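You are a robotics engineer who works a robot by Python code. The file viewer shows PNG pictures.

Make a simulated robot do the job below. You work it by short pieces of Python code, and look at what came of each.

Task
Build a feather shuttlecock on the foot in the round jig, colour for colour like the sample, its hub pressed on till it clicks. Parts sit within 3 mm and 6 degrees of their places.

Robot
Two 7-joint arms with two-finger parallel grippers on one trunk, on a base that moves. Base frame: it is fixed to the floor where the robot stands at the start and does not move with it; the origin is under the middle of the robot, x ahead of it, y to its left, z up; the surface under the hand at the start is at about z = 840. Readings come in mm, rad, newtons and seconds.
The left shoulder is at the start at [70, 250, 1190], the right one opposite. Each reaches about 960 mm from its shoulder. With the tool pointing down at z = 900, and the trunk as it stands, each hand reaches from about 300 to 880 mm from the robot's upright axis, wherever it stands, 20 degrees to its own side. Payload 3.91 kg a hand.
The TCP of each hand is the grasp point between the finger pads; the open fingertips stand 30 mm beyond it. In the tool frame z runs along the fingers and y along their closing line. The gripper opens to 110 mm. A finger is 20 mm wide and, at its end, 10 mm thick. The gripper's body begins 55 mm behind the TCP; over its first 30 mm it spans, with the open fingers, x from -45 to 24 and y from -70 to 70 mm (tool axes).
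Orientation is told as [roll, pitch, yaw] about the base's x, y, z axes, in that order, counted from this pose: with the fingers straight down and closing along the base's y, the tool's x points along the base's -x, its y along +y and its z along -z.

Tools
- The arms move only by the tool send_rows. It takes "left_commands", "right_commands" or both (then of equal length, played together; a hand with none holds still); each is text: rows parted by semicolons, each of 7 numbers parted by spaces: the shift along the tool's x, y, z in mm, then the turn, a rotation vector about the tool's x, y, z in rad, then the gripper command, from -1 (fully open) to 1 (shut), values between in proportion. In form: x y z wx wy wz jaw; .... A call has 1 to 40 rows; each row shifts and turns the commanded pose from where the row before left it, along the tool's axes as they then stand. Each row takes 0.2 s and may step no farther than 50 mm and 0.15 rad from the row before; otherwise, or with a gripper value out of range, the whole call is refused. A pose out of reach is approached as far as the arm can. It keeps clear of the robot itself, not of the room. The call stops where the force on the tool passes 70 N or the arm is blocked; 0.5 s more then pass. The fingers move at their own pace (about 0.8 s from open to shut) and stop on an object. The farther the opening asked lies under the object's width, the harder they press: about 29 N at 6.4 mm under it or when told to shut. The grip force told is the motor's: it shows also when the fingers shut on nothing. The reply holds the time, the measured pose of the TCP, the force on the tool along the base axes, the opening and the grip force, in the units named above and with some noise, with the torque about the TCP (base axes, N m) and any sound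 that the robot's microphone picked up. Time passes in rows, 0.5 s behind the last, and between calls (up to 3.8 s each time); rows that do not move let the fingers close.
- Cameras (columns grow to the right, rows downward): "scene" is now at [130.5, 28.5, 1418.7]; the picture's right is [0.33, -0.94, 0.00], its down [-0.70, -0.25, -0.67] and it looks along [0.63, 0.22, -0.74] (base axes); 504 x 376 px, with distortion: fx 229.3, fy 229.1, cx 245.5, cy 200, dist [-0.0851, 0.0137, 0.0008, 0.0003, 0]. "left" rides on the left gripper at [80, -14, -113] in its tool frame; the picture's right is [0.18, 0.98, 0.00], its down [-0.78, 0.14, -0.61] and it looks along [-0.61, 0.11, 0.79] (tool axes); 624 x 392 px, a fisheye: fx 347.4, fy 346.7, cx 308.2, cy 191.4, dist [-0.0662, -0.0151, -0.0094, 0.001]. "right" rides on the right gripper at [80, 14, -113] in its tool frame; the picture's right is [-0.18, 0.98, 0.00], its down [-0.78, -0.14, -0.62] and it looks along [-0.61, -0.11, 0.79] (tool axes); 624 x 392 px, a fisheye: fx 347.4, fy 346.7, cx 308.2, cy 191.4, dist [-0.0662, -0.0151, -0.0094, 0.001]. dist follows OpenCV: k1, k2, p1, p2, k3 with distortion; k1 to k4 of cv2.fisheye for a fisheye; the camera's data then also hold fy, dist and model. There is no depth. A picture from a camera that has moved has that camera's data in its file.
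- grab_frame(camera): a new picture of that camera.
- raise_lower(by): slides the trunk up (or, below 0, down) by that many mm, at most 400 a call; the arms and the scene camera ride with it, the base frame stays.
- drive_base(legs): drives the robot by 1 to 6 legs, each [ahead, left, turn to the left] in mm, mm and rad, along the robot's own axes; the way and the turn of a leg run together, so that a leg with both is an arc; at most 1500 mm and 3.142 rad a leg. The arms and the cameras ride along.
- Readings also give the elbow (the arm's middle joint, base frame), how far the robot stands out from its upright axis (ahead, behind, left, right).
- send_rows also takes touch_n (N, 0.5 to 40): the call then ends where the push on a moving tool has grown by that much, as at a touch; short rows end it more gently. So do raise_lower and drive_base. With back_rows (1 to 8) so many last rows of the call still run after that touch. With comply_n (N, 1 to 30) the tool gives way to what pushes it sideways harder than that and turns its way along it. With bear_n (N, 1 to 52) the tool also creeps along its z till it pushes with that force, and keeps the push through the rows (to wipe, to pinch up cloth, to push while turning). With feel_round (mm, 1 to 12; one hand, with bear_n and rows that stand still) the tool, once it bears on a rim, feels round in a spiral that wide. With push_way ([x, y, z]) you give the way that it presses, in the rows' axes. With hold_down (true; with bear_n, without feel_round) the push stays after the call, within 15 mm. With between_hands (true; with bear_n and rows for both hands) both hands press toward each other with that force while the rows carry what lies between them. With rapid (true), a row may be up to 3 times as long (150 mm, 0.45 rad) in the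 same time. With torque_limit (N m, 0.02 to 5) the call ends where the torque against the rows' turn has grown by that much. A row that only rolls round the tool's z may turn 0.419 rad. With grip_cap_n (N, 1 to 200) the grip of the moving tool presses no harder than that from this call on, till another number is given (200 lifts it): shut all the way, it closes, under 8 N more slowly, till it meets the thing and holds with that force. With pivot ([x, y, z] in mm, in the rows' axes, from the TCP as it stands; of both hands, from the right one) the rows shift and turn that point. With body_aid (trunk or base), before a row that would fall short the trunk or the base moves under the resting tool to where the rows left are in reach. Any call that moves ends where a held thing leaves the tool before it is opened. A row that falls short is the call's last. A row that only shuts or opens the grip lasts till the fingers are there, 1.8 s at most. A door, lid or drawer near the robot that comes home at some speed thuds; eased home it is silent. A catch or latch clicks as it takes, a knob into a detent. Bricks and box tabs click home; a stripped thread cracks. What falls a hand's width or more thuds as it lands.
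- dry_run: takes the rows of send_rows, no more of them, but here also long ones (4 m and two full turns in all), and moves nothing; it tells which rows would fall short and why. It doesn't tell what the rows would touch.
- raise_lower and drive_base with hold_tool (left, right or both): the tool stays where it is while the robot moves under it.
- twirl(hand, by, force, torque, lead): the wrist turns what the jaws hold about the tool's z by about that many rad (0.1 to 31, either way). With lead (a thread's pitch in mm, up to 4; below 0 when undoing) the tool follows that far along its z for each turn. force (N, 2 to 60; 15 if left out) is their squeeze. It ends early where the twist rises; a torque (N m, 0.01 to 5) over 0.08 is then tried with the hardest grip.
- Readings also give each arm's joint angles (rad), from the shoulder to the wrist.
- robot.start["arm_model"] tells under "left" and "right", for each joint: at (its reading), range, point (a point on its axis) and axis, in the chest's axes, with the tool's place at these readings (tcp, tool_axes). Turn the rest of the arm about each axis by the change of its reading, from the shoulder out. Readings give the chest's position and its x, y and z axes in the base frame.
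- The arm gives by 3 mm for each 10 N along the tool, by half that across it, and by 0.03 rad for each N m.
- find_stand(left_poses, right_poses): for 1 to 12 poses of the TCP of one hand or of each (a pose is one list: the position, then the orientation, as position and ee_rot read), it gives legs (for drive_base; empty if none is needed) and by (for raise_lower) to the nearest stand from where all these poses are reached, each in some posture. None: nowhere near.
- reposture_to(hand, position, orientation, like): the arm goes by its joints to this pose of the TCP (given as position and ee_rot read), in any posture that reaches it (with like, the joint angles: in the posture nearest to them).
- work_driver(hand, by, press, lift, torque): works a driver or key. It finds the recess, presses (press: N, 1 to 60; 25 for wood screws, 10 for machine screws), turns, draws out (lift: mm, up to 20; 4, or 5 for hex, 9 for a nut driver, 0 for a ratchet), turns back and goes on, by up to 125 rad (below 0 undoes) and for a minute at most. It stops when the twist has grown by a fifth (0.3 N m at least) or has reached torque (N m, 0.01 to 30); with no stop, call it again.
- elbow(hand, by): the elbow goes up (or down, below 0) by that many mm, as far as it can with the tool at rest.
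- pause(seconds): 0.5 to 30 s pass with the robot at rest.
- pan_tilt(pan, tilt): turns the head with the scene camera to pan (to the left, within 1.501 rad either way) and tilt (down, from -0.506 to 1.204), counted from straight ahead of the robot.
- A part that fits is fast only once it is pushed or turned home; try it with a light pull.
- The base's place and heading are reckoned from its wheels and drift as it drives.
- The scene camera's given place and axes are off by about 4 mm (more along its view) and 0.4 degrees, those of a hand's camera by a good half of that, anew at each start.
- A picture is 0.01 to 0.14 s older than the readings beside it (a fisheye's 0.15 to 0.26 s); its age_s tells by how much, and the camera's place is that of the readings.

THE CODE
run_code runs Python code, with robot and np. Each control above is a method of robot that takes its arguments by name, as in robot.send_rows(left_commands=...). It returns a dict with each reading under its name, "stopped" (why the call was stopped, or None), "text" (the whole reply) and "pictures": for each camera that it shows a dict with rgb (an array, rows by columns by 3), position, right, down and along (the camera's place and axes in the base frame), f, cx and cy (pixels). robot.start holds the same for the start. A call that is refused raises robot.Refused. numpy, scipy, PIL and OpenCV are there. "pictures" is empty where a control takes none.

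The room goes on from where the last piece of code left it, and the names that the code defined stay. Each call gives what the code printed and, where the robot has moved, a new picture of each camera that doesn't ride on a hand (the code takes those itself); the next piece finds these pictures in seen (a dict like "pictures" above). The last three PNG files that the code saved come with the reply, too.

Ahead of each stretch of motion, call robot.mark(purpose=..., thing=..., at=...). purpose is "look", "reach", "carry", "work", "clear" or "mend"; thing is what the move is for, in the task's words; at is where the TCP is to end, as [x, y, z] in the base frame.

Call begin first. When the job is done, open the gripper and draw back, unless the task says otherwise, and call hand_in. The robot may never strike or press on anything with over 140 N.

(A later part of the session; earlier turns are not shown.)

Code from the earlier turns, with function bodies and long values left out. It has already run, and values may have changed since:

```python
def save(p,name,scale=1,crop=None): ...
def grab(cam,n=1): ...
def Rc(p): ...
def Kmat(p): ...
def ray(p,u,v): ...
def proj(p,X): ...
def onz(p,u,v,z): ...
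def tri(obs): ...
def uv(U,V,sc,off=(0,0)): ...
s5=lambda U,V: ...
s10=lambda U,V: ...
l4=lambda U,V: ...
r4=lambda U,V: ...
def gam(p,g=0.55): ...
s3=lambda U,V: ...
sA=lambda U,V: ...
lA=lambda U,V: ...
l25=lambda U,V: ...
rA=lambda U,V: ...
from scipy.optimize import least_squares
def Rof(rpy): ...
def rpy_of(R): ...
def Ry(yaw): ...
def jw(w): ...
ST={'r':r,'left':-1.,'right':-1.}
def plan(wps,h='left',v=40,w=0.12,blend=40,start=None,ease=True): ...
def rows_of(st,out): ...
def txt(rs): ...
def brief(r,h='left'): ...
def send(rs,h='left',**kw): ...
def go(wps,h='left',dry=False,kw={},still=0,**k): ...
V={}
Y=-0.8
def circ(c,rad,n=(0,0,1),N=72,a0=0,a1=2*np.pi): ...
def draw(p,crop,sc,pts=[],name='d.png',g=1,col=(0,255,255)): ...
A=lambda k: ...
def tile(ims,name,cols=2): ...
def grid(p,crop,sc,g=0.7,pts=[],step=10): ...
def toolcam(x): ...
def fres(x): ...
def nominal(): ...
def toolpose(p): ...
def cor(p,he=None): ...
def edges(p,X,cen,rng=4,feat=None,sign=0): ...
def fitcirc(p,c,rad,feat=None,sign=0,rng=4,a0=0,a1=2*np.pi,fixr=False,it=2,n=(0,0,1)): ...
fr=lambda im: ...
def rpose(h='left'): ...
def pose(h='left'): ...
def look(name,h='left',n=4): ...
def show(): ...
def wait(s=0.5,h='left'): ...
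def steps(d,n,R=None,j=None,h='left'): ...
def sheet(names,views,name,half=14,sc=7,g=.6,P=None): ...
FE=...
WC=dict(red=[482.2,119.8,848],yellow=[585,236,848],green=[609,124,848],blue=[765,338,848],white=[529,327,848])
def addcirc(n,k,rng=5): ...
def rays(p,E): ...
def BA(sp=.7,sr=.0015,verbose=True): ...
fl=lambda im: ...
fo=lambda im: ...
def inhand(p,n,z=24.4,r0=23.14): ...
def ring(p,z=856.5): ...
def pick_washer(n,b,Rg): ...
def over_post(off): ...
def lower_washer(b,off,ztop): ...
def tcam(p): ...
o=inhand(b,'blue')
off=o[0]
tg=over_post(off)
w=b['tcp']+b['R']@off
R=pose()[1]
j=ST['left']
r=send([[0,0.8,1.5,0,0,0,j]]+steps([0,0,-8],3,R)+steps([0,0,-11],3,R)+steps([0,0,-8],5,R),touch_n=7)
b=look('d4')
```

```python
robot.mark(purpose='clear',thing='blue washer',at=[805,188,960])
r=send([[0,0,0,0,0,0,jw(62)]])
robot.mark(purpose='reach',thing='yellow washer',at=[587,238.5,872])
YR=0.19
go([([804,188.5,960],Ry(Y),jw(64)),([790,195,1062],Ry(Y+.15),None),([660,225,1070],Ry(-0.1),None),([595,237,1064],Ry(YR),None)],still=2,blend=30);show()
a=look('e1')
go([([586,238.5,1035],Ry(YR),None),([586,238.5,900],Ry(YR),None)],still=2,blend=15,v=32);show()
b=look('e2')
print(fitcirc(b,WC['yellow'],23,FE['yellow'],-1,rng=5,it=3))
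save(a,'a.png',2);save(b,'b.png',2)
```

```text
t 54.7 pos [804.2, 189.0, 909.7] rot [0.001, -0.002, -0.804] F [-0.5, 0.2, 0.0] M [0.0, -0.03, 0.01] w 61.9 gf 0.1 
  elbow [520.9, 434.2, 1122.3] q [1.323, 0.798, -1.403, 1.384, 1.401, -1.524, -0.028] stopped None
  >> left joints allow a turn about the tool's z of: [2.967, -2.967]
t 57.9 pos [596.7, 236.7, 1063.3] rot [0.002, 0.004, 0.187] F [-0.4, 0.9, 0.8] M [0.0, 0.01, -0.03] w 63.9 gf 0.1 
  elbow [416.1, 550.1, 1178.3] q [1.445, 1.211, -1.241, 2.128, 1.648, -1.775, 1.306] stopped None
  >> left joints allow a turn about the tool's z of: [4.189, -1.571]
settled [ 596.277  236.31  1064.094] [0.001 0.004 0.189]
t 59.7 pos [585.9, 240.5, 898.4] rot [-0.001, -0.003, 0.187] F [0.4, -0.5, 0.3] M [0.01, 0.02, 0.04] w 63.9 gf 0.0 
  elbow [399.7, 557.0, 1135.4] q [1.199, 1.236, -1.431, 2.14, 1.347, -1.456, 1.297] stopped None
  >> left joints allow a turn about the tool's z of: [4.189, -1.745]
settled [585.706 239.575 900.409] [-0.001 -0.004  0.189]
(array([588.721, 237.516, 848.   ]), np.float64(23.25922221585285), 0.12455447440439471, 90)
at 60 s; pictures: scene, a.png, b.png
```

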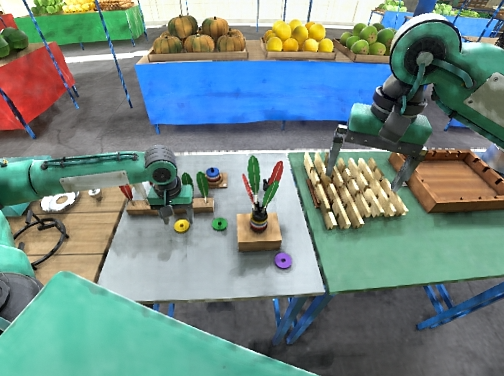

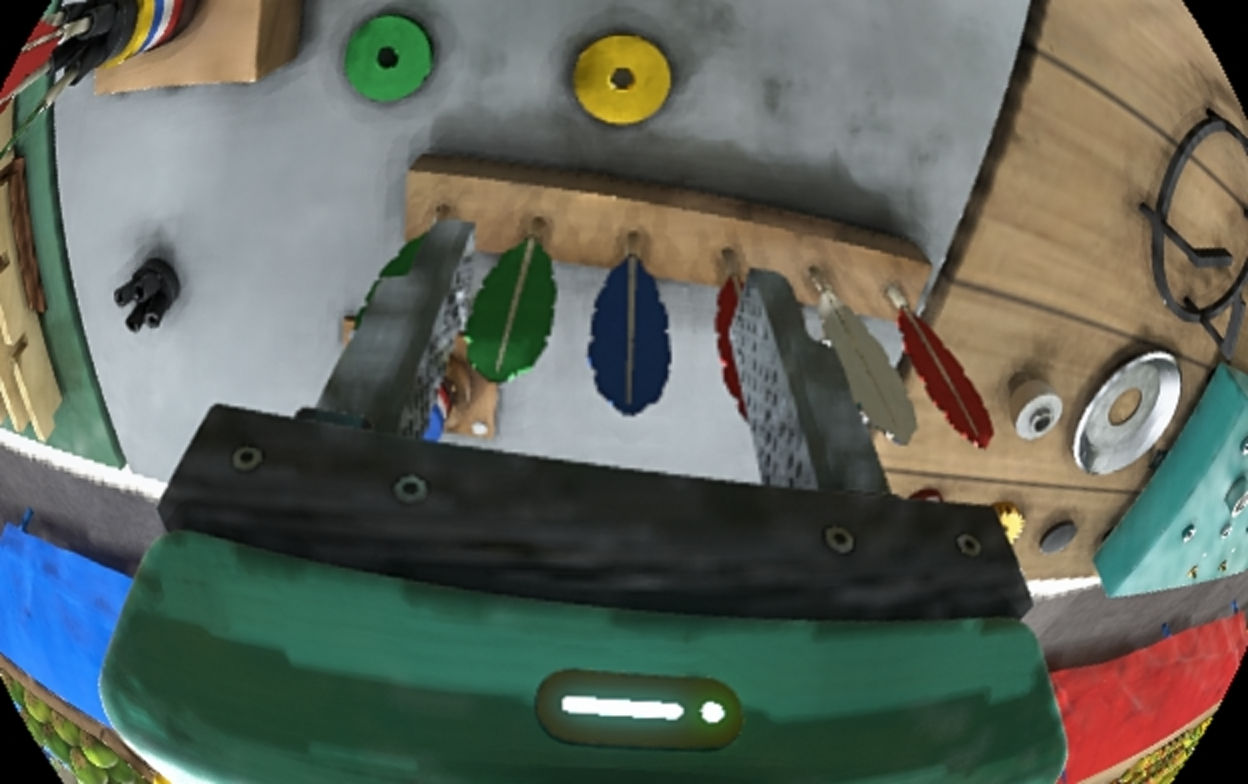

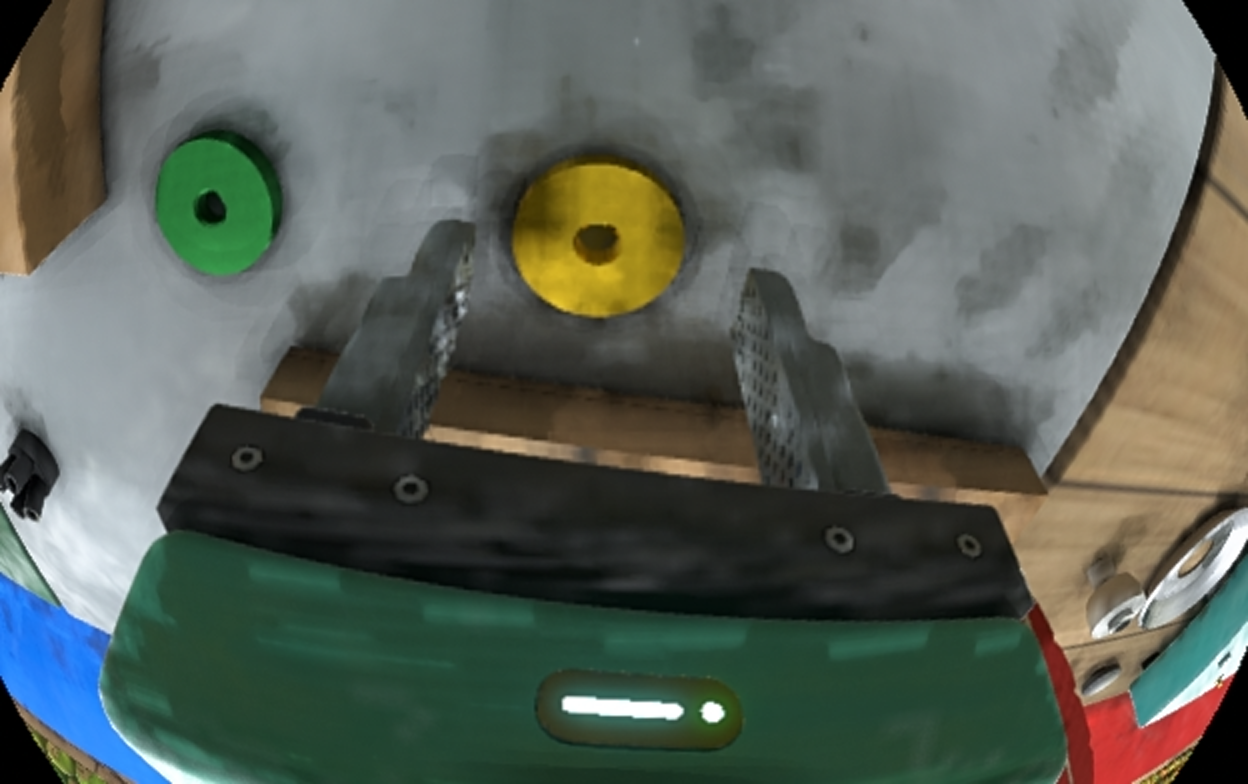

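```python
r=pick_washer('yellow',b,Ry(YR))
b=look('e3');o=inhand(b,'yellow');print(o)
assert 42<r['left_grip_width']<47 and abs(o[0][0])<5
off=o[0];tg=over_post(off)
robot.mark(purpose='carry',thing='yellow washer',at=[tg[0],tg[1],919])
go([([586,238,950],Ry(YR),None),([588,238,1066],Ry(YR),None),([680,220,1073],Ry(-0.25),None),([790,192,1064],Ry(Y),None),([tg[0],tg[1],1000],Ry(Y),None),([tg[0],tg[1],909.5+off[2]],Ry(Y),None)],still=2,blend=25);show()
b=look('e4');w=b['tcp']+b['R']@off;print(w,ring(b),inhand(b,'yellow'))
tile([grid(b,(283,126,323,166),18,.5,[circ(np.r_[w[:2],905.3],2.3,N=20),circ(w,6,N=50)],step=5),grid(b,(240,85,360,205),6,.8,[circ(w,23.14)])],'a.png')
```

```text
t 61.5 pos [588.6, 237.9, 870.2] rot [0.001, 0.005, 0.186] F [0.3, -0.4, 0.0] M [-0.07, 0.01, 0.0] w 56.4 gf 0.1 
  elbow [407.4, 552.4, 1131.6] q [1.182, 1.211, -1.484, 2.103, 1.312, -1.401, 1.297] stopped None
  >> left joints allow a turn about the tool's z of: [4.189, -1.745]
t 62.1 pos [588.5, 238.7, 869.8] rot [-0.003, -0.002, 0.188] F [0.0, 0.6, 0.2] M [-0.01, 0.0, -0.03] w 45.0 gf 25.3 
  elbow [403.5, 556.1, 1129.4] q [1.182, 1.215, -1.484, 2.108, 1.304, -1.398, 1.299] stopped None
  >> left joints allow a turn about the tool's z of: [4.189, -1.745]
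settled [587.775 238.155 871.1  ] [-0.001 -0.004  0.187]
(array([ 0.788,  0.296, 21.725]), np.float64(23.140364256074516), 0.08331535225458708)
t 66.3 pos [805.9, 186.3, 929.8] rot [-0.001, 0.002, -0.796] F [0.1, 0.4, -0.4] M [-0.04, 0.03, 0.07] w 45.0 gf 25.2 
  elbow [527.8, 432.6, 1128.2] q [1.353, 0.792, -1.393, 1.382, 1.415, -1.56, -0.017] stopped None
  >> left joints allow a turn about the tool's z of: [2.967, -2.967]
settled [805.271 186.994 929.857] [-0.001  0.002 -0.795]
[804.887 187.77  908.132] (array([805.207, 188.203, 856.5  ]), np.float64(33.518603792528175), 0.1192151347220971, 57) (array([ 0.618,  0.257, 22.125]), np.float64(23.137321613455015), 0.12667231535673906)
at 66 s; pictures: scene, a.png
```

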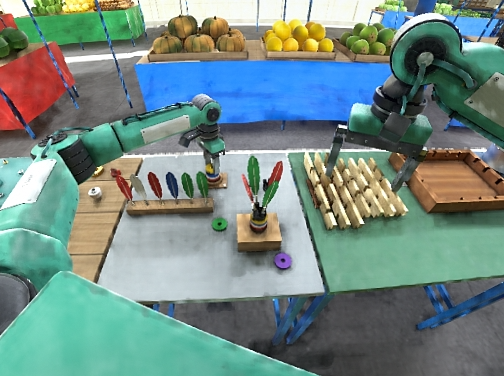

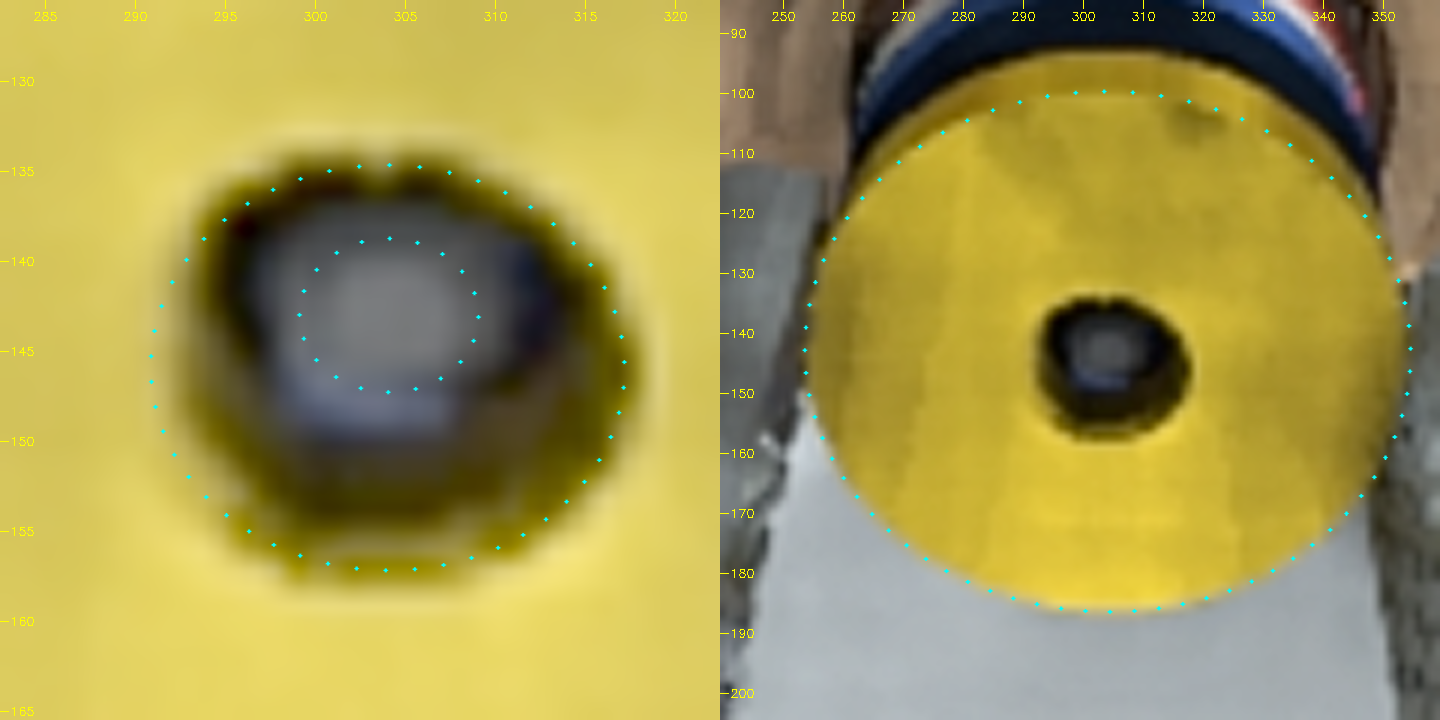

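```python
R=pose()[1];j=ST['left']
r=send(steps([0,0,-10],4,R)+steps([0,0,-8],5,R),touch_n=7);show()
b=look('e5');print('washer',b['tcp']+b['R']@off)
draw(b,(215,65,395,225),5,[],g=.8);
E1,E2=cor(V['e1']),cor(V['e2']);B2=cor(V['b2'])
tile([grid(E1,(45,115,105,175),13,.5),grid(B2,(102,150,162,210),13,.5),grid(E1,(0,0,100,60),8,.5),grid(cor(V['b1']),(0,55,100,145),8,.5)],'a.png')
```

```text
t 68.8 pos [806.2, 186.6, 917.1] rot [-0.003, 0.002, -0.796] F [-0.4, -0.2, 2.3] M [-0.05, 0.0, 0.03] w 45.0 gf 25.6 
  elbow [525.8, 430.3, 1123.0] q [1.333, 0.789, -1.393, 1.374, 1.405, -1.545, -0.023] stopped stopped in row 9 (left hand): the force on the tool changed by as much as was asked; the commanded pose now lies on the row's line, as far along as the tool got
  >> left joints allow a turn about the tool's z of: [2.967, -2.967]
  >> stopped in row 9 (left hand): the force on the tool changed by as much as was asked; the commanded pose now lies on the row's line, as far along as the tool got
settled [806.723 186.585 918.392] [-0.002  0.002 -0.794]
washer [806.32  187.363 896.668]
at 69 s; pictures: scene, d.png, a.png
```

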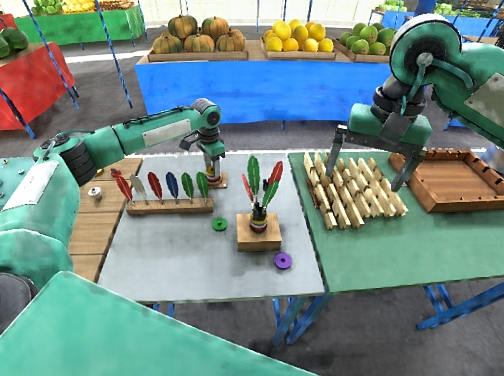

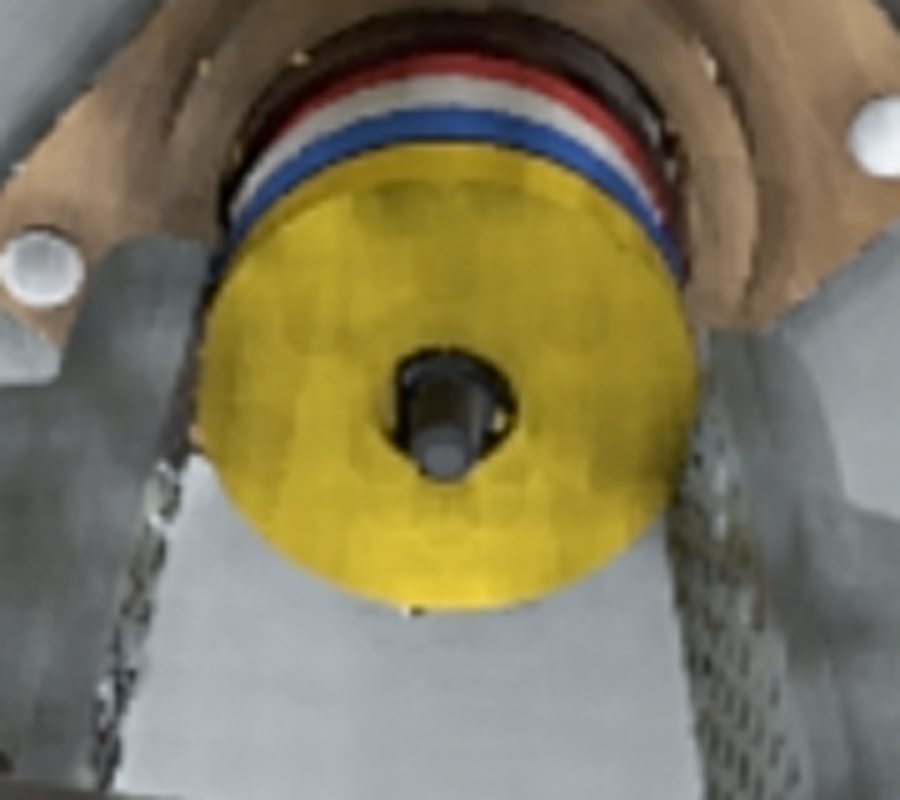

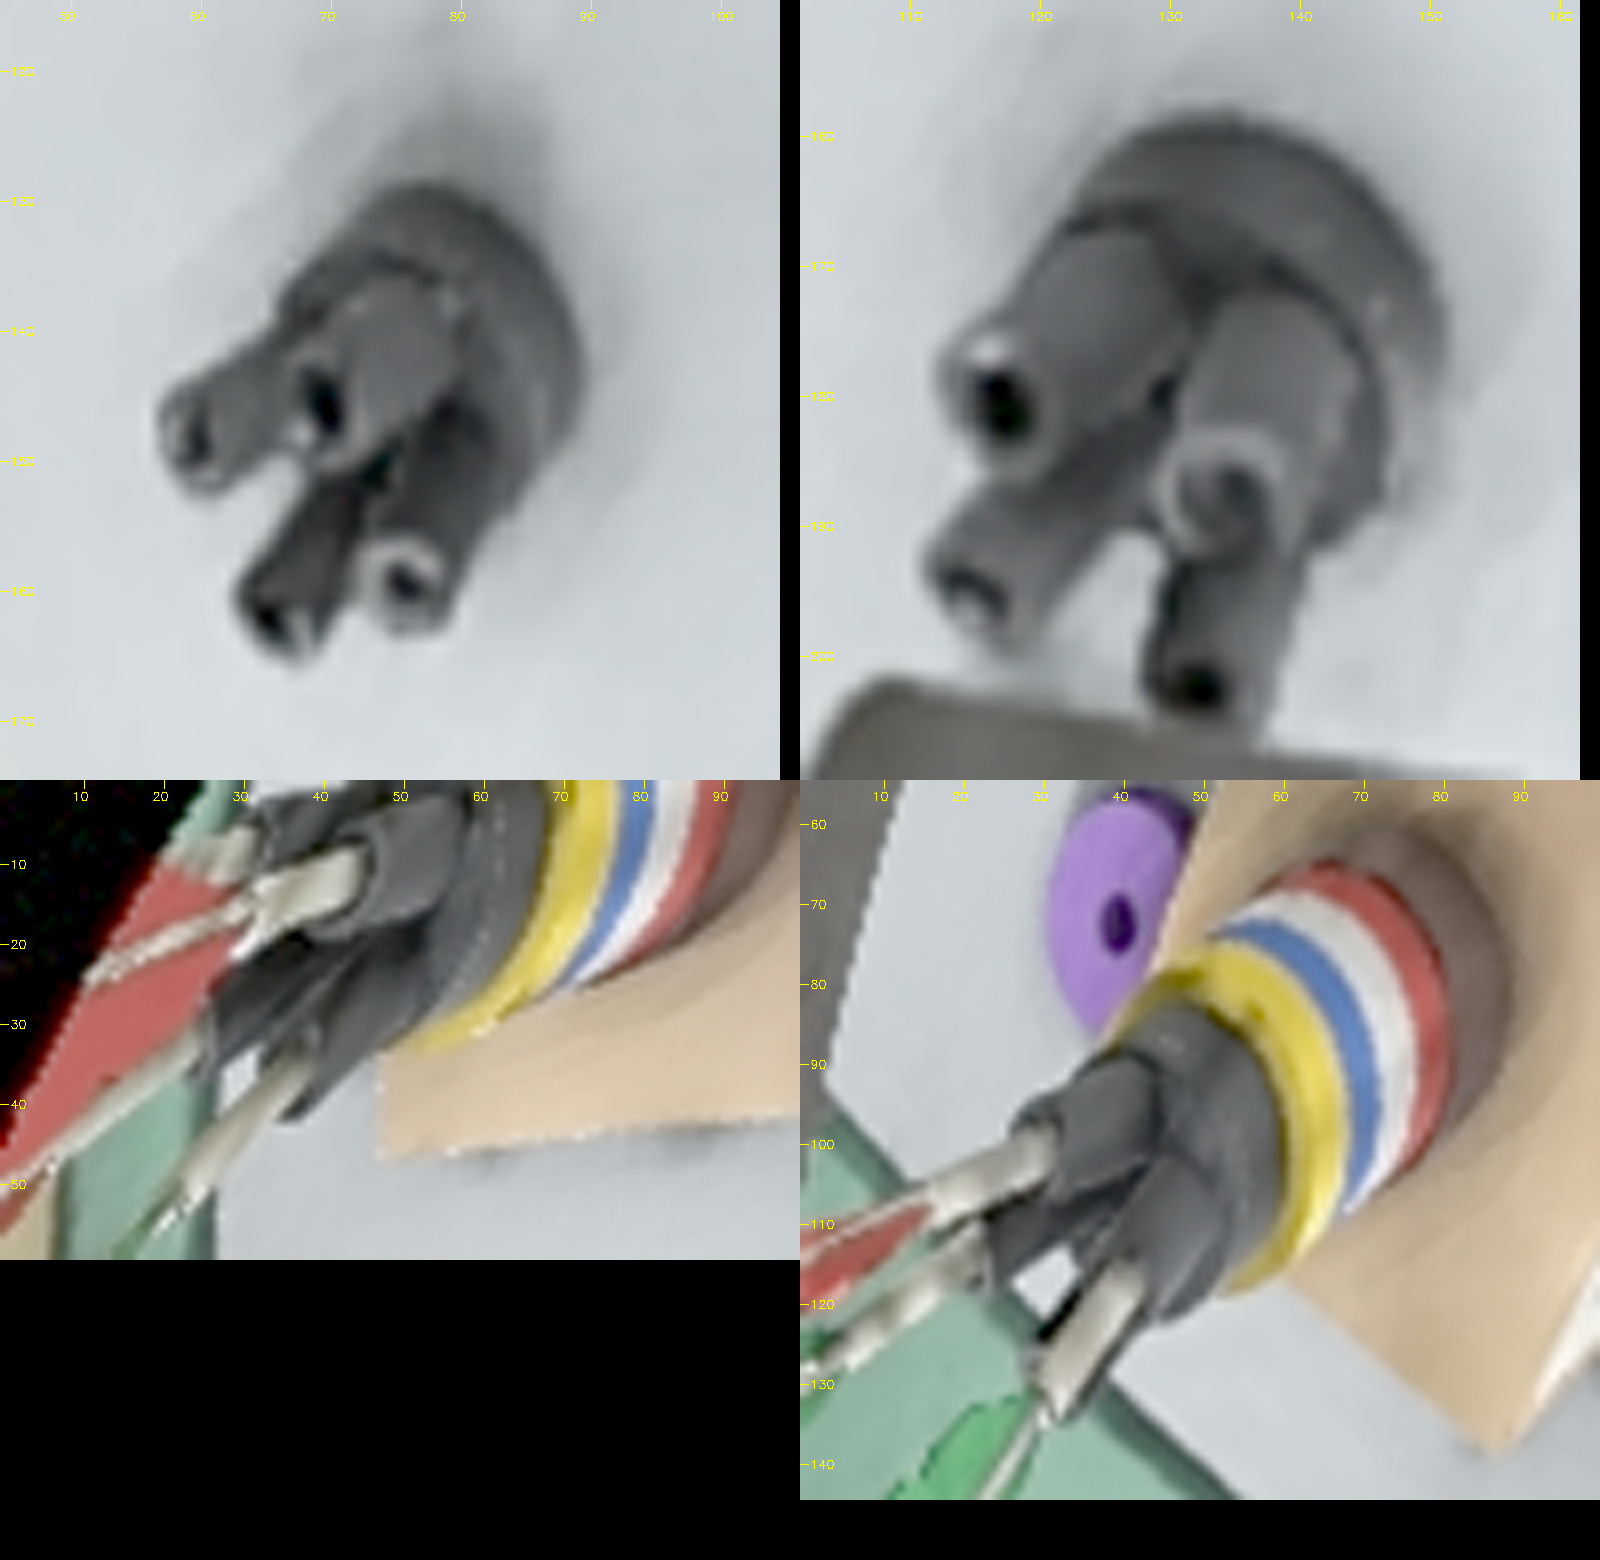

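```python
HO={'e1':[(69.5,145.3),(76.2,159.3),(65.5,161.7),(59.6,148.3)],'b2':[(117,180.6),(134,187.8),(132.3,202.3),(114.5,196.2)],'L1':[(80.4,127.6),(87.9,136.6),(82,142.7),(75.1,133.2)]}
CV={'e1':E1,'b2':B2,'L1':cor(V['L1'])}
for i in range(4): print(tri([(CV[k],*HO[k][i]) for k in('e1','b2')]))
def mouths(x): return np.array([[x[0]+x[3]*np.cos(x[4]-i*np.pi/2),x[1]+x[3]*np.sin(x[4]-i*np.pi/2),x[2]] for i in range(4)])
s=least_squares(lambda x:np.concatenate([(proj(CV[k],mouths(x))+(x[5:7] if k=='L1' else 0)-HO[k]).ravel() for k in HO]),[790,-10,878,15,2.8,0,0]);print(s.x,np.abs(s.fun).max())
hx=s.x
def hubpts(c,zb,yaw,rm=15,zm=38,Rb=17.5,hb=12,lean=.262,ro=5.3,ri=3.3,L=26,R=np.eye(3),N=24):
    pts=[circ([0,0,0],Rb,N=48),circ([0,0,hb],Rb,N=48)]
    for i in range(4):
        a=yaw+i*np.pi/2;e=np.array([np.cos(a),np.sin(a),0]);ax=e*np.sin(lean)+[0,0,np.cos(lean)];m=e*rm+[0,0,zm]
        pts+=[circ(m,ro,ax,N),circ(m,ri,ax,N//2),circ(m-ax*L,ro,ax,N//2)]
    return [q@R.T+[c[0],c[1],zb] for q in pts]
hp=hubpts(hx[:2],840,hx[4],hx[3],hx[2]-840)
tile([grid(E1,(45,115,105,175),13,.5,hp),grid(B2,(102,150,162,210),13,.5,hp)],'a.png')
```

```text
(array([781.28 , -11.137, 874.439]), [0.3, 0.3])
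(array([799.247,   0.514, 875.693]), [0.8, 0.8])
(array([810.316, -20.142, 874.422]), [0.0, 0.0])
(array([790.908, -29.968, 875.84 ]), [0.8, 0.8])
[795.544 -15.444 875.03   15.369   2.853   0.771  -0.931] 0.9079338696319894
at 69 s; pictures: a.png
```

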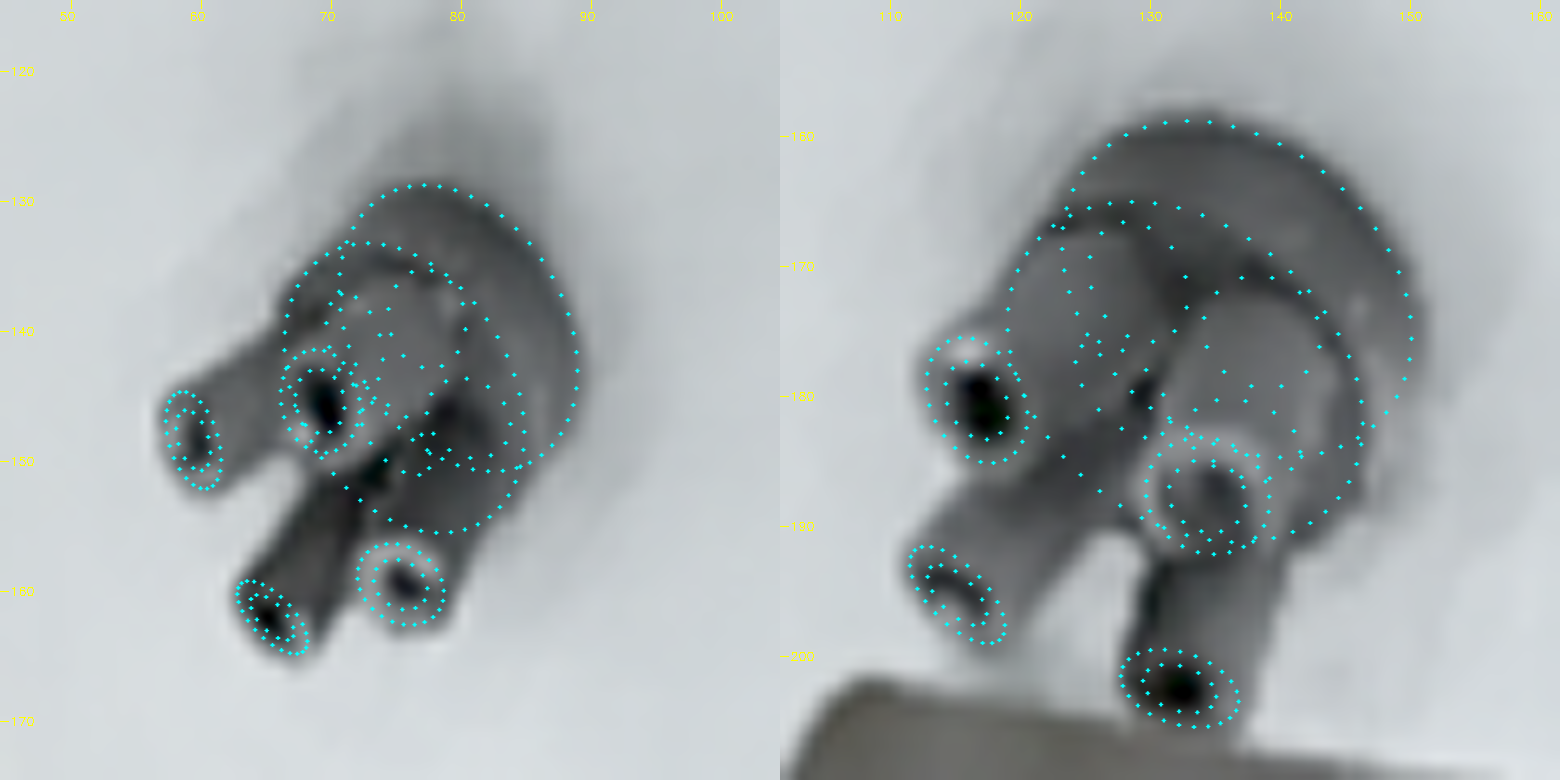

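```python
robot.mark(purpose='clear',thing='yellow washer',at=[806,187,960])
r=send([[0,0,0,0,0,0,jw(60)]])
YH=-1.073
robot.mark(purpose='reach',thing='hub',at=[795.5,-15.4,873])
wp=[([806.5,186.6,975],Ry(Y),jw(58)),([797,0,970],Ry(YH),jw(56)),([795.5,-15.4,935],Ry(YH),None)]
go(wp+[([795.5,-15.4,873],Ry(YH),None)],dry=True)
go(wp,still=2,blend=20,v=35);show()
b=look('h1')
hp=hubpts(hx[:2],840,hx[4],hx[3],hx[2]-840,Rb=18,ro=5.5)
save(b,'b.png',2)
u,v=proj(b,[795.5,-15.4,860])[0].astype(int)
tile([grid(b,(u-45,v-45,u+45,v+45),9,.45),grid(b,(u-45,v-45,u+45,v+45),9,.45,hp)],'a.png')
```

```text
t 69.3 pos [806.8, 187.4, 916.7] rot [-0.004, 0.003, -0.796] F [0.0, 0.1, -0.5] M [-0.01, -0.02, 0.0] w 59.8 gf 0.1 
  elbow [523.6, 430.5, 1122.3] q [1.332, 0.789, -1.391, 1.372, 1.407, -1.545, -0.024] stopped None
  >> left joints allow a turn about the tool's z of: [2.967, -2.967]
11 every row is in reach
t 72.5 pos [793.7, -16.9, 932.7] rot [-0.001, 0.003, -1.073] F [-0.8, -0.1, 0.4] M [-0.02, -0.01, 0.01] w 56.2 gf 0.1 
  elbow [578.7, 289.4, 1120.9] q [1.393, 0.408, -1.424, 1.239, 1.388, -1.59, -0.052] stopped None
  >> left joints allow a turn about the tool's z of: [2.967, -3.142]
settled [792.697 -17.725 933.785] [ 0.     0.003 -1.071]
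at 73 s; pictures: scene, b.png, a.png
```

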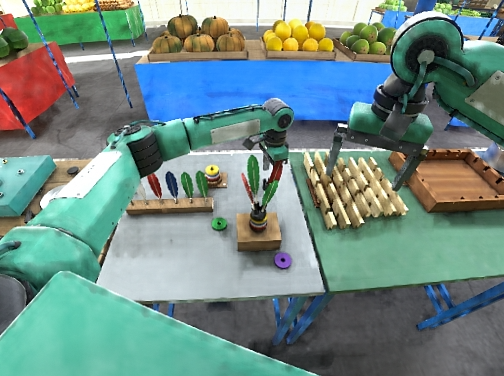

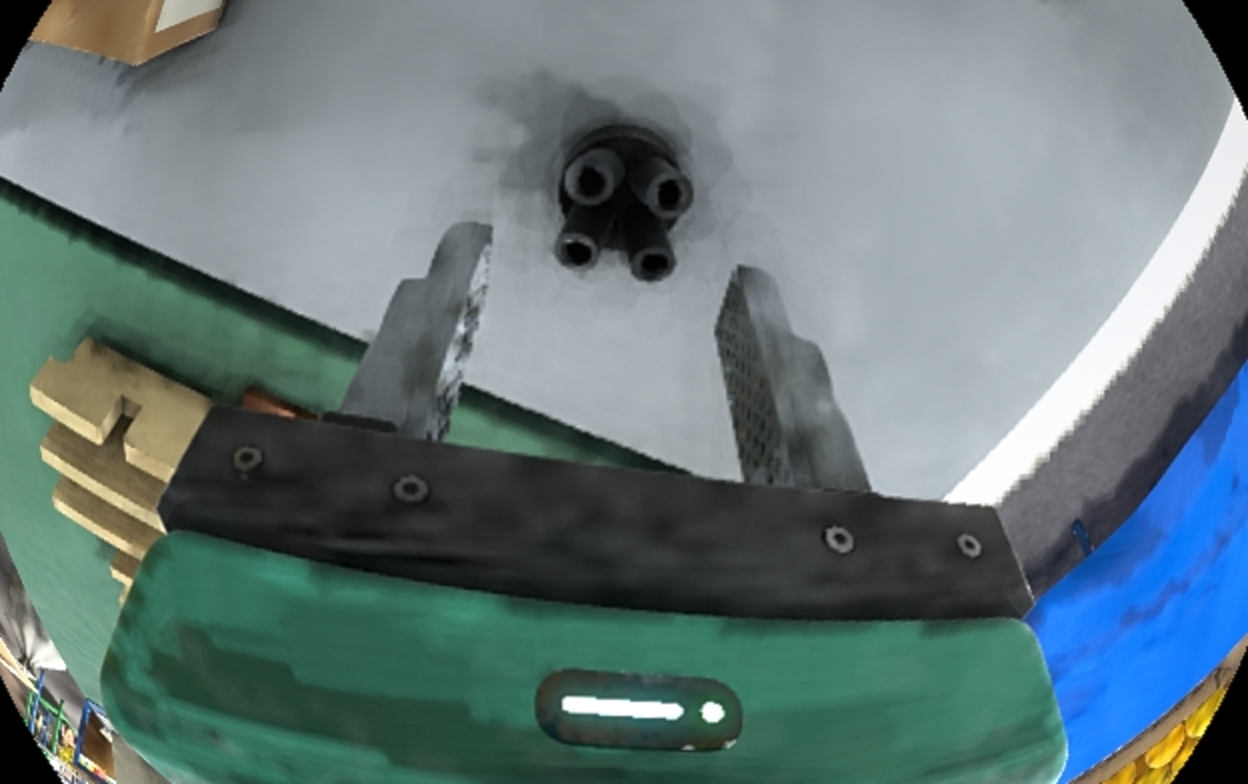

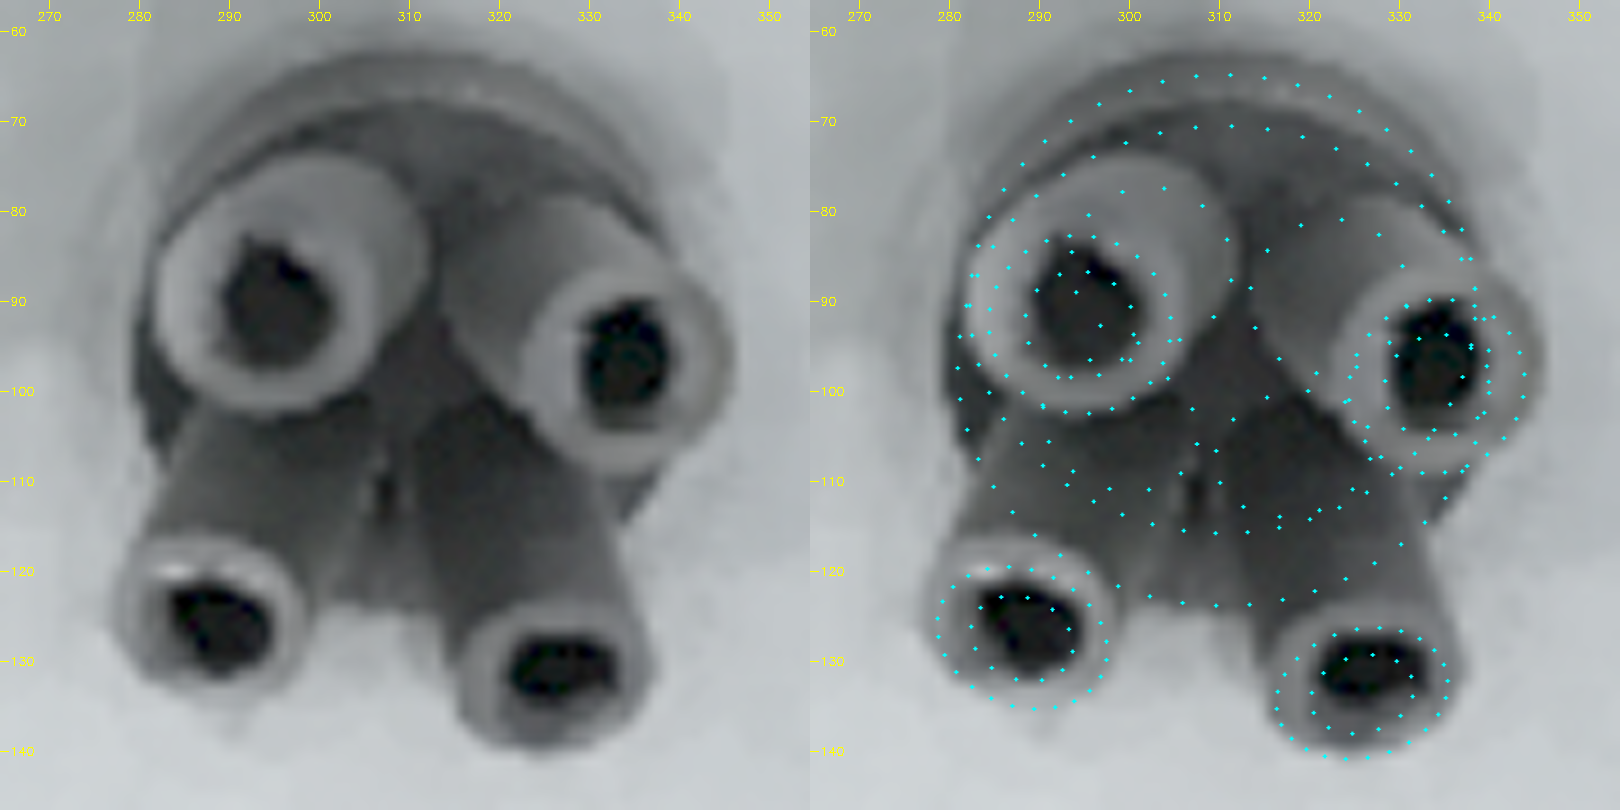

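```python
H1=b;CV['h1']=H1
HO['h1']=[(294,90.6),(334.3,97.4),(325.7,131.3),(287.7,125.5)]
print([onz(H1,*q,875) for q in HO['h1']])
m=np.array([onz(H1,*q,875) for q in HO['h1']]);c=m.mean(0);print(c,np.linalg.norm(m-c,axis=1),np.degrees(np.arctan2(*(m-c)[:,1::-1].T)))
for z in(850,852,854):
    pts=np.array([onz(H1,u,v,z) for u,v in[(311,67.7),(296,71.5),(284,81.5),(279,96),(282.5,108),(305,123.8),(312,124.3),(334.5,114.5),(338,109),(337,84.5),(325,71.3)]])
    s=least_squares(lambda x:np.linalg.norm(pts[:,:2]-x[:2],axis=1)-x[2],[795,-15,19]);print(z,s.x,np.abs(s.fun).max())
pts=np.array([onz(H1,u,v,840) for u,v in[(311,62.3),(298,65),(288,72),(325,65.5),(333,72.5)]]);print(np.linalg.norm(pts[:,:2]-s.x[:2],axis=1))
```

```text
[array([779.911, -10.297, 875.   ]), array([799.154,   0.254, 875.   ]), array([809.204, -18.727, 875.   ]), array([790.252, -29.291, 875.   ])]
[794.63  -14.515 875.   ] [15.312 15.446 15.17  15.411] [ 164.007   72.971  -16.118 -106.505]
850 [795.615 -15.736  19.083] 0.738995556208593
852 [795.09  -15.105  18.891] 0.7315582252053758
854 [794.566 -14.474  18.699] 0.7241210024305538
[18.349 18.189 18.251 18.673 18.39 ]
at 73 s; pictures: none, as the robot has not moved
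```

```python
go([([794.6,-14.5,910],Ry(YH),jw(52)),([794.6,-14.5,874],Ry(YH),jw(50))],v=16,blend=8,still=1);show()
r=send([[0,0,0,0,0,0,1]]);show()
b=look('h2');T=tcam(b)
tile([grid(b,(245,95,365,235),7,.45)],'a.png',1)
```

```text
t 74.4 pos [795.6, -12.2, 873.2] rot [-0.002, 0.0, -1.078] F [0.1, -0.6, -0.1] M [-0.05, -0.01, 0.0] w 50.0 gf 0.1 
  elbow [570.8, 286.1, 1092.3] q [1.312, 0.398, -1.438, 1.194, 1.337, -1.51, -0.089] stopped None
  >> left joints allow a turn about the tool's z of: [2.793, -3.142]
settled [795.415 -13.42  873.748] [-0.002  0.002 -1.077]
t 75.5 pos [795.8, -12.3, 872.9] rot [-0.004, 0.002, -1.078] F [-0.4, 0.5, 0.4] M [0.0, 0.0, -0.01] w 37.0 gf 28.6 
  elbow [571.2, 286.7, 1090.8] q [1.312, 0.396, -1.438, 1.189, 1.339, -1.511, -0.091] stopped None
  >> left joints allow a turn about the tool's z of: [2.793, -3.142]
settled [795.814 -12.628 874.321] [-0.003  0.004 -1.078]
at 76 s; pictures: scene, a.png
```

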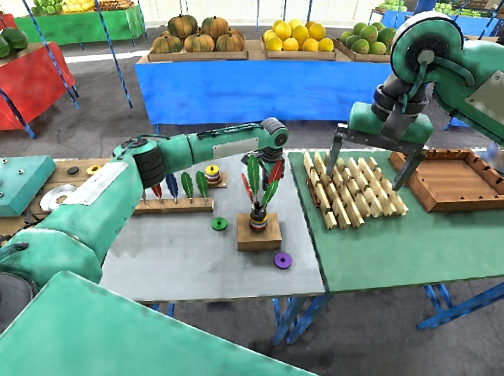

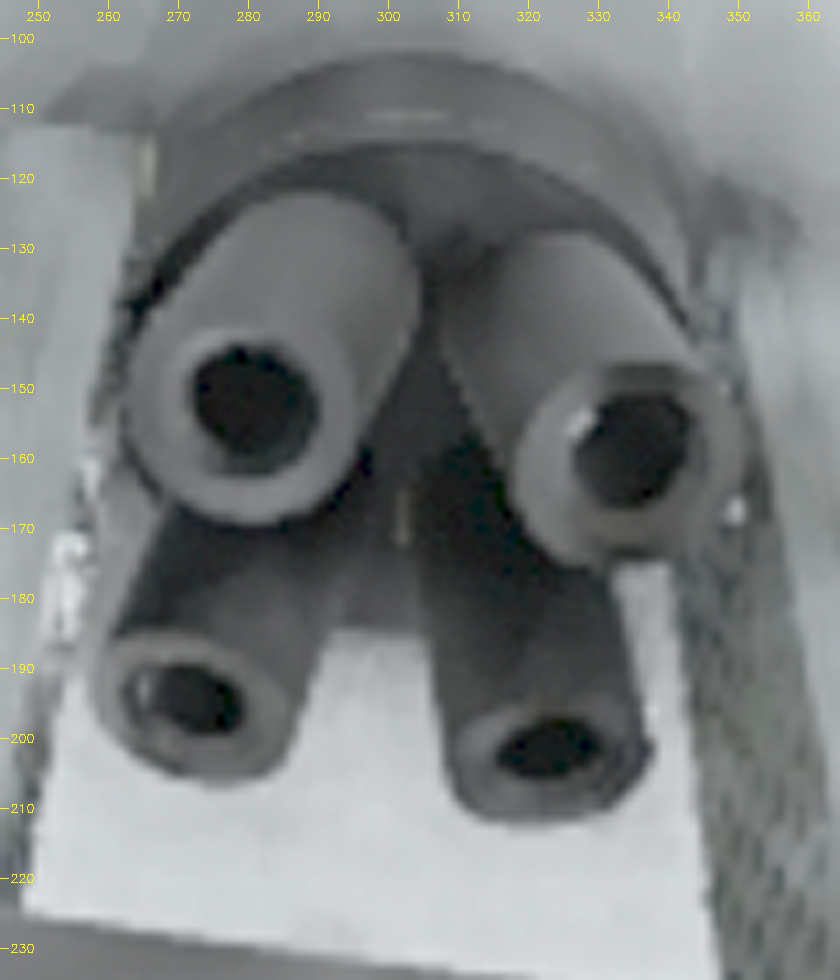

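```python
q=[(278.6,154.3),(334.3,160.8),(323.3,203.3),(272.2,195.7)]
for z in(-3,-1.5,0):
    m=np.array([onz(T,*a,z) for a in q]);c=m.mean(0);print(c,np.linalg.norm(m-c,axis=1),np.degrees(np.arctan2(*(m-c)[:,1::-1].T)))
for z in(18,20,22):
    pts=np.array([onz(T,u,v,z) for u,v in[(304,114.8),(288,117),(275,124),(264,137),(318,117),(331,125),(342,139),(293,184.4),(304,185.2)]])
    s=least_squares(lambda x:np.linalg.norm(pts[:,:2]-x[:2],axis=1)-x[2],[0,0,19]);print(z,s.x,np.abs(s.fun).max())
for z in(31,33,35): print(z,onz(T,303.5,102.2,z))
```

```text
[-0.092 -0.052 -3.   ] [14.769 15.338 15.229 15.022] [ -46.936   44.033  134.31  -134.204]
[-1.176  0.11  -1.5  ] [14.967 15.544 15.434 15.224] [ -46.936   44.033  134.31  -134.204]
[-2.26   0.273  0.   ] [15.165 15.75  15.638 15.425] [ -46.936   44.033  134.31  -134.204]
18 [-0.265 -0.117 18.669] 0.19136540312802808
20 [-1.484  0.064 18.951] 0.19424908907819116
22 [-2.704  0.246 19.232] 0.1971327625153947
31 [18.451 -3.199 31.   ]
33 [17.598 -3.076 33.   ]
35 [16.744 -2.954 35.   ]
at 76 s; pictures: none, as the robot has not moved
```

```python
hoff=np.array([-0.85,0.03,32.7]);YP=-1.723
robot.mark(purpose='carry',thing='hub',at=[805.5,188,928])
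go([([796,-12,945],Ry(YH),None),([801,80,968],Ry(-1.45),None),([805,155,965],Ry(YP),None)],still=2,blend=25,v=35);show()
b=look('h3')
cy=fitcirc(b,[805.5,187.5,895.5],23,FE['yellow'],-1,rng=5,it=3);print(cy,ring(b))
u,v=proj(b,[805.5,187.5,900])[0].astype(int)
tile([grid(b,(u-20,max(v-20,0),u+20,v+20),18,.5,[circ(np.r_[cy[0][:2],905.3],2.3,N=20),circ(cy[0],6,N=50)],step=5),grid(b,(215,0,395,225),4,.7)],'a.png')
```

```text
t 77.9 pos [806.0, 156.1, 963.1] rot [0.004, 0.001, -1.715] F [0.2, -0.1, -0.9] M [0.0, -0.01, 0.01] w 37.0 gf 28.7 
  elbow [534.4, 414.2, 1141.1] q [1.41, 0.747, -1.395, 1.389, 1.438, -1.609, -0.885] stopped None
  >> left joints allow a turn about the tool's z of: [2.094, -3.84]
settled [806.244 155.963 963.551] [ 0.005  0.    -1.716]
(array([806.133, 187.627, 895.5  ]), np.float64(23.193533430553224), 0.10910563967411058, 90) (array([805.99 , 187.855, 856.5  ]), np.float64(33.27398075573508), 0.12285054740569734, 39)
at 78 s; pictures: scene, a.png
```

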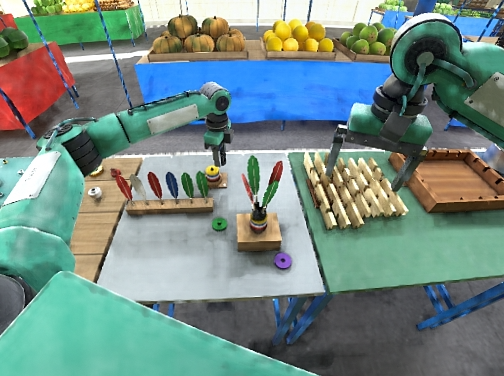

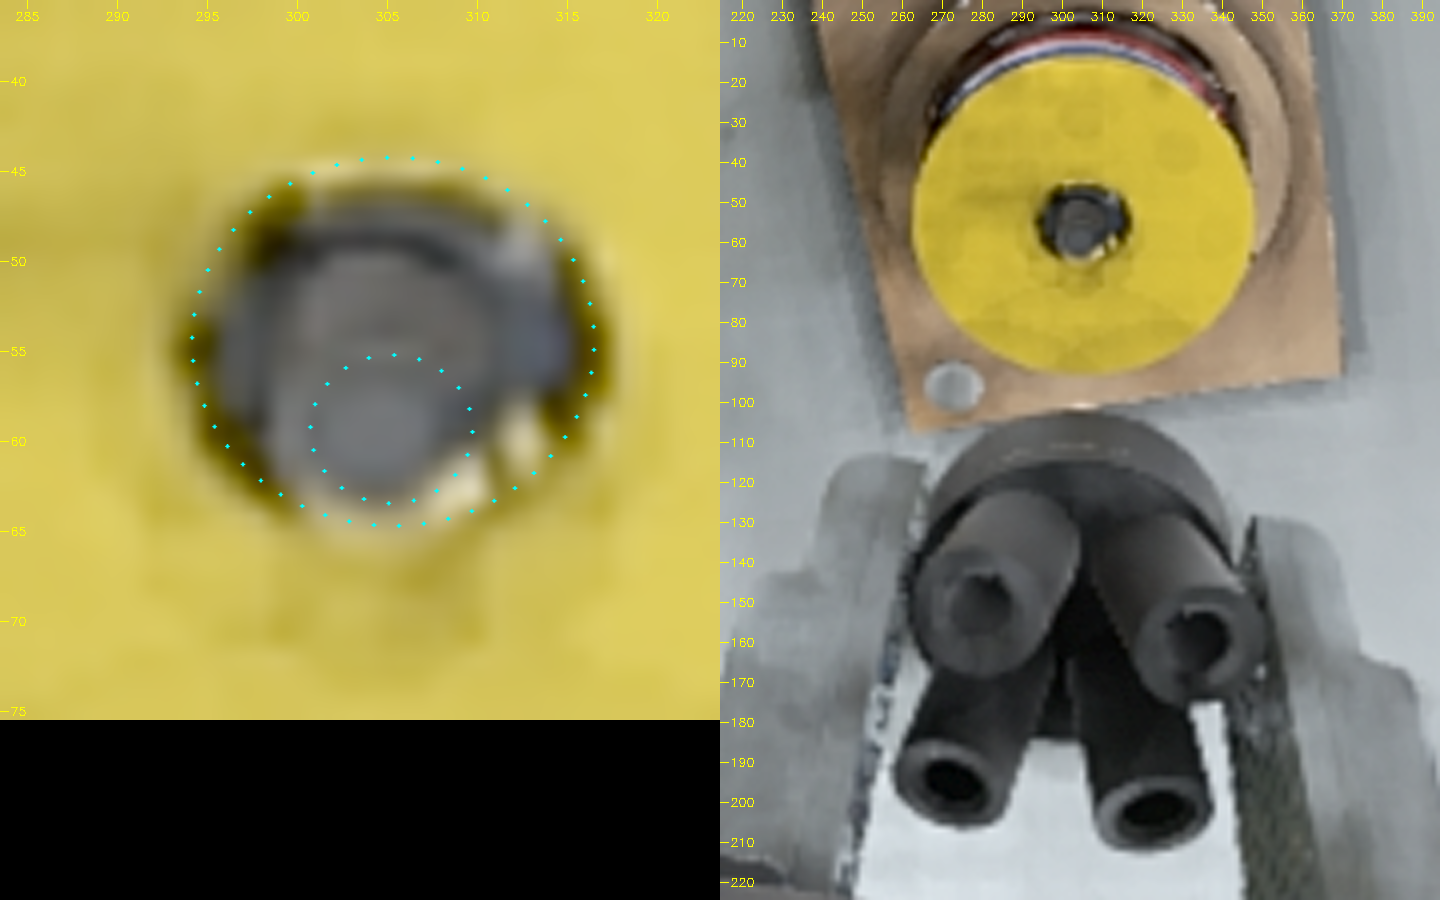

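```python
dpost=onz(b,304.2,59.4,905.3)[:2]-cy[0][:2];print(dpost)
tg=np.r_[cy[0][:2]+dpost,0]-Ry(YP)@[hoff[0],hoff[1],0]
go([([tg[0],tg[1]-3,955],Ry(YP),None),([tg[0],tg[1],941.5],Ry(YP),None)],still=2,blend=6,v=15);show()
b=look('h4')
def yarc(p):
    a=rpy_of(p['R'])[2]+np.pi
    return fitcirc(p,[806,187.6,895.5],23.15,FE['yellow'],-1,rng=4,it=3,a0=a-1.25,a1=a+1.25,fixr=True)
cy2=yarc(b);print(cy2,ring(b));hb=b['tcp']+b['R']@hoff;print('hub bottom',hb,'err',cy2[0][:2]+dpost-hb[:2])
tile([grid(b,(235,45,375,225),6,.7,[circ(cy2[0],23.15),circ(hb,18.8)])],'a.png',1)
```

```text
[-0.534 -0.044]
t 79.4 pos [804.3, 187.2, 943.4] rot [0.004, -0.001, -1.725] F [-0.2, -0.7, 0.3] M [0.01, -0.01, -0.01] w 37.0 gf 29.1 
  elbow [524.5, 436.3, 1137.5] q [1.388, 0.803, -1.419, 1.396, 1.438, -1.562, -0.939] stopped None
  >> left joints allow a turn about the tool's z of: [1.92, -4.014]
settled [804.995 187.455 942.812] [ 0.004 -0.001 -1.723]
(array([804.087, 190.102, 895.5  ]), 23.15, 0.17159372671623352, 90) (array([804.53 , 187.868, 856.5  ]), np.float64(33.47249360716335), 0.13991755817627904, 57)
hub bottom [805.013 186.568 910.113] err [-1.461  3.49 ]
at 79 s; pictures: scene, a.png
```

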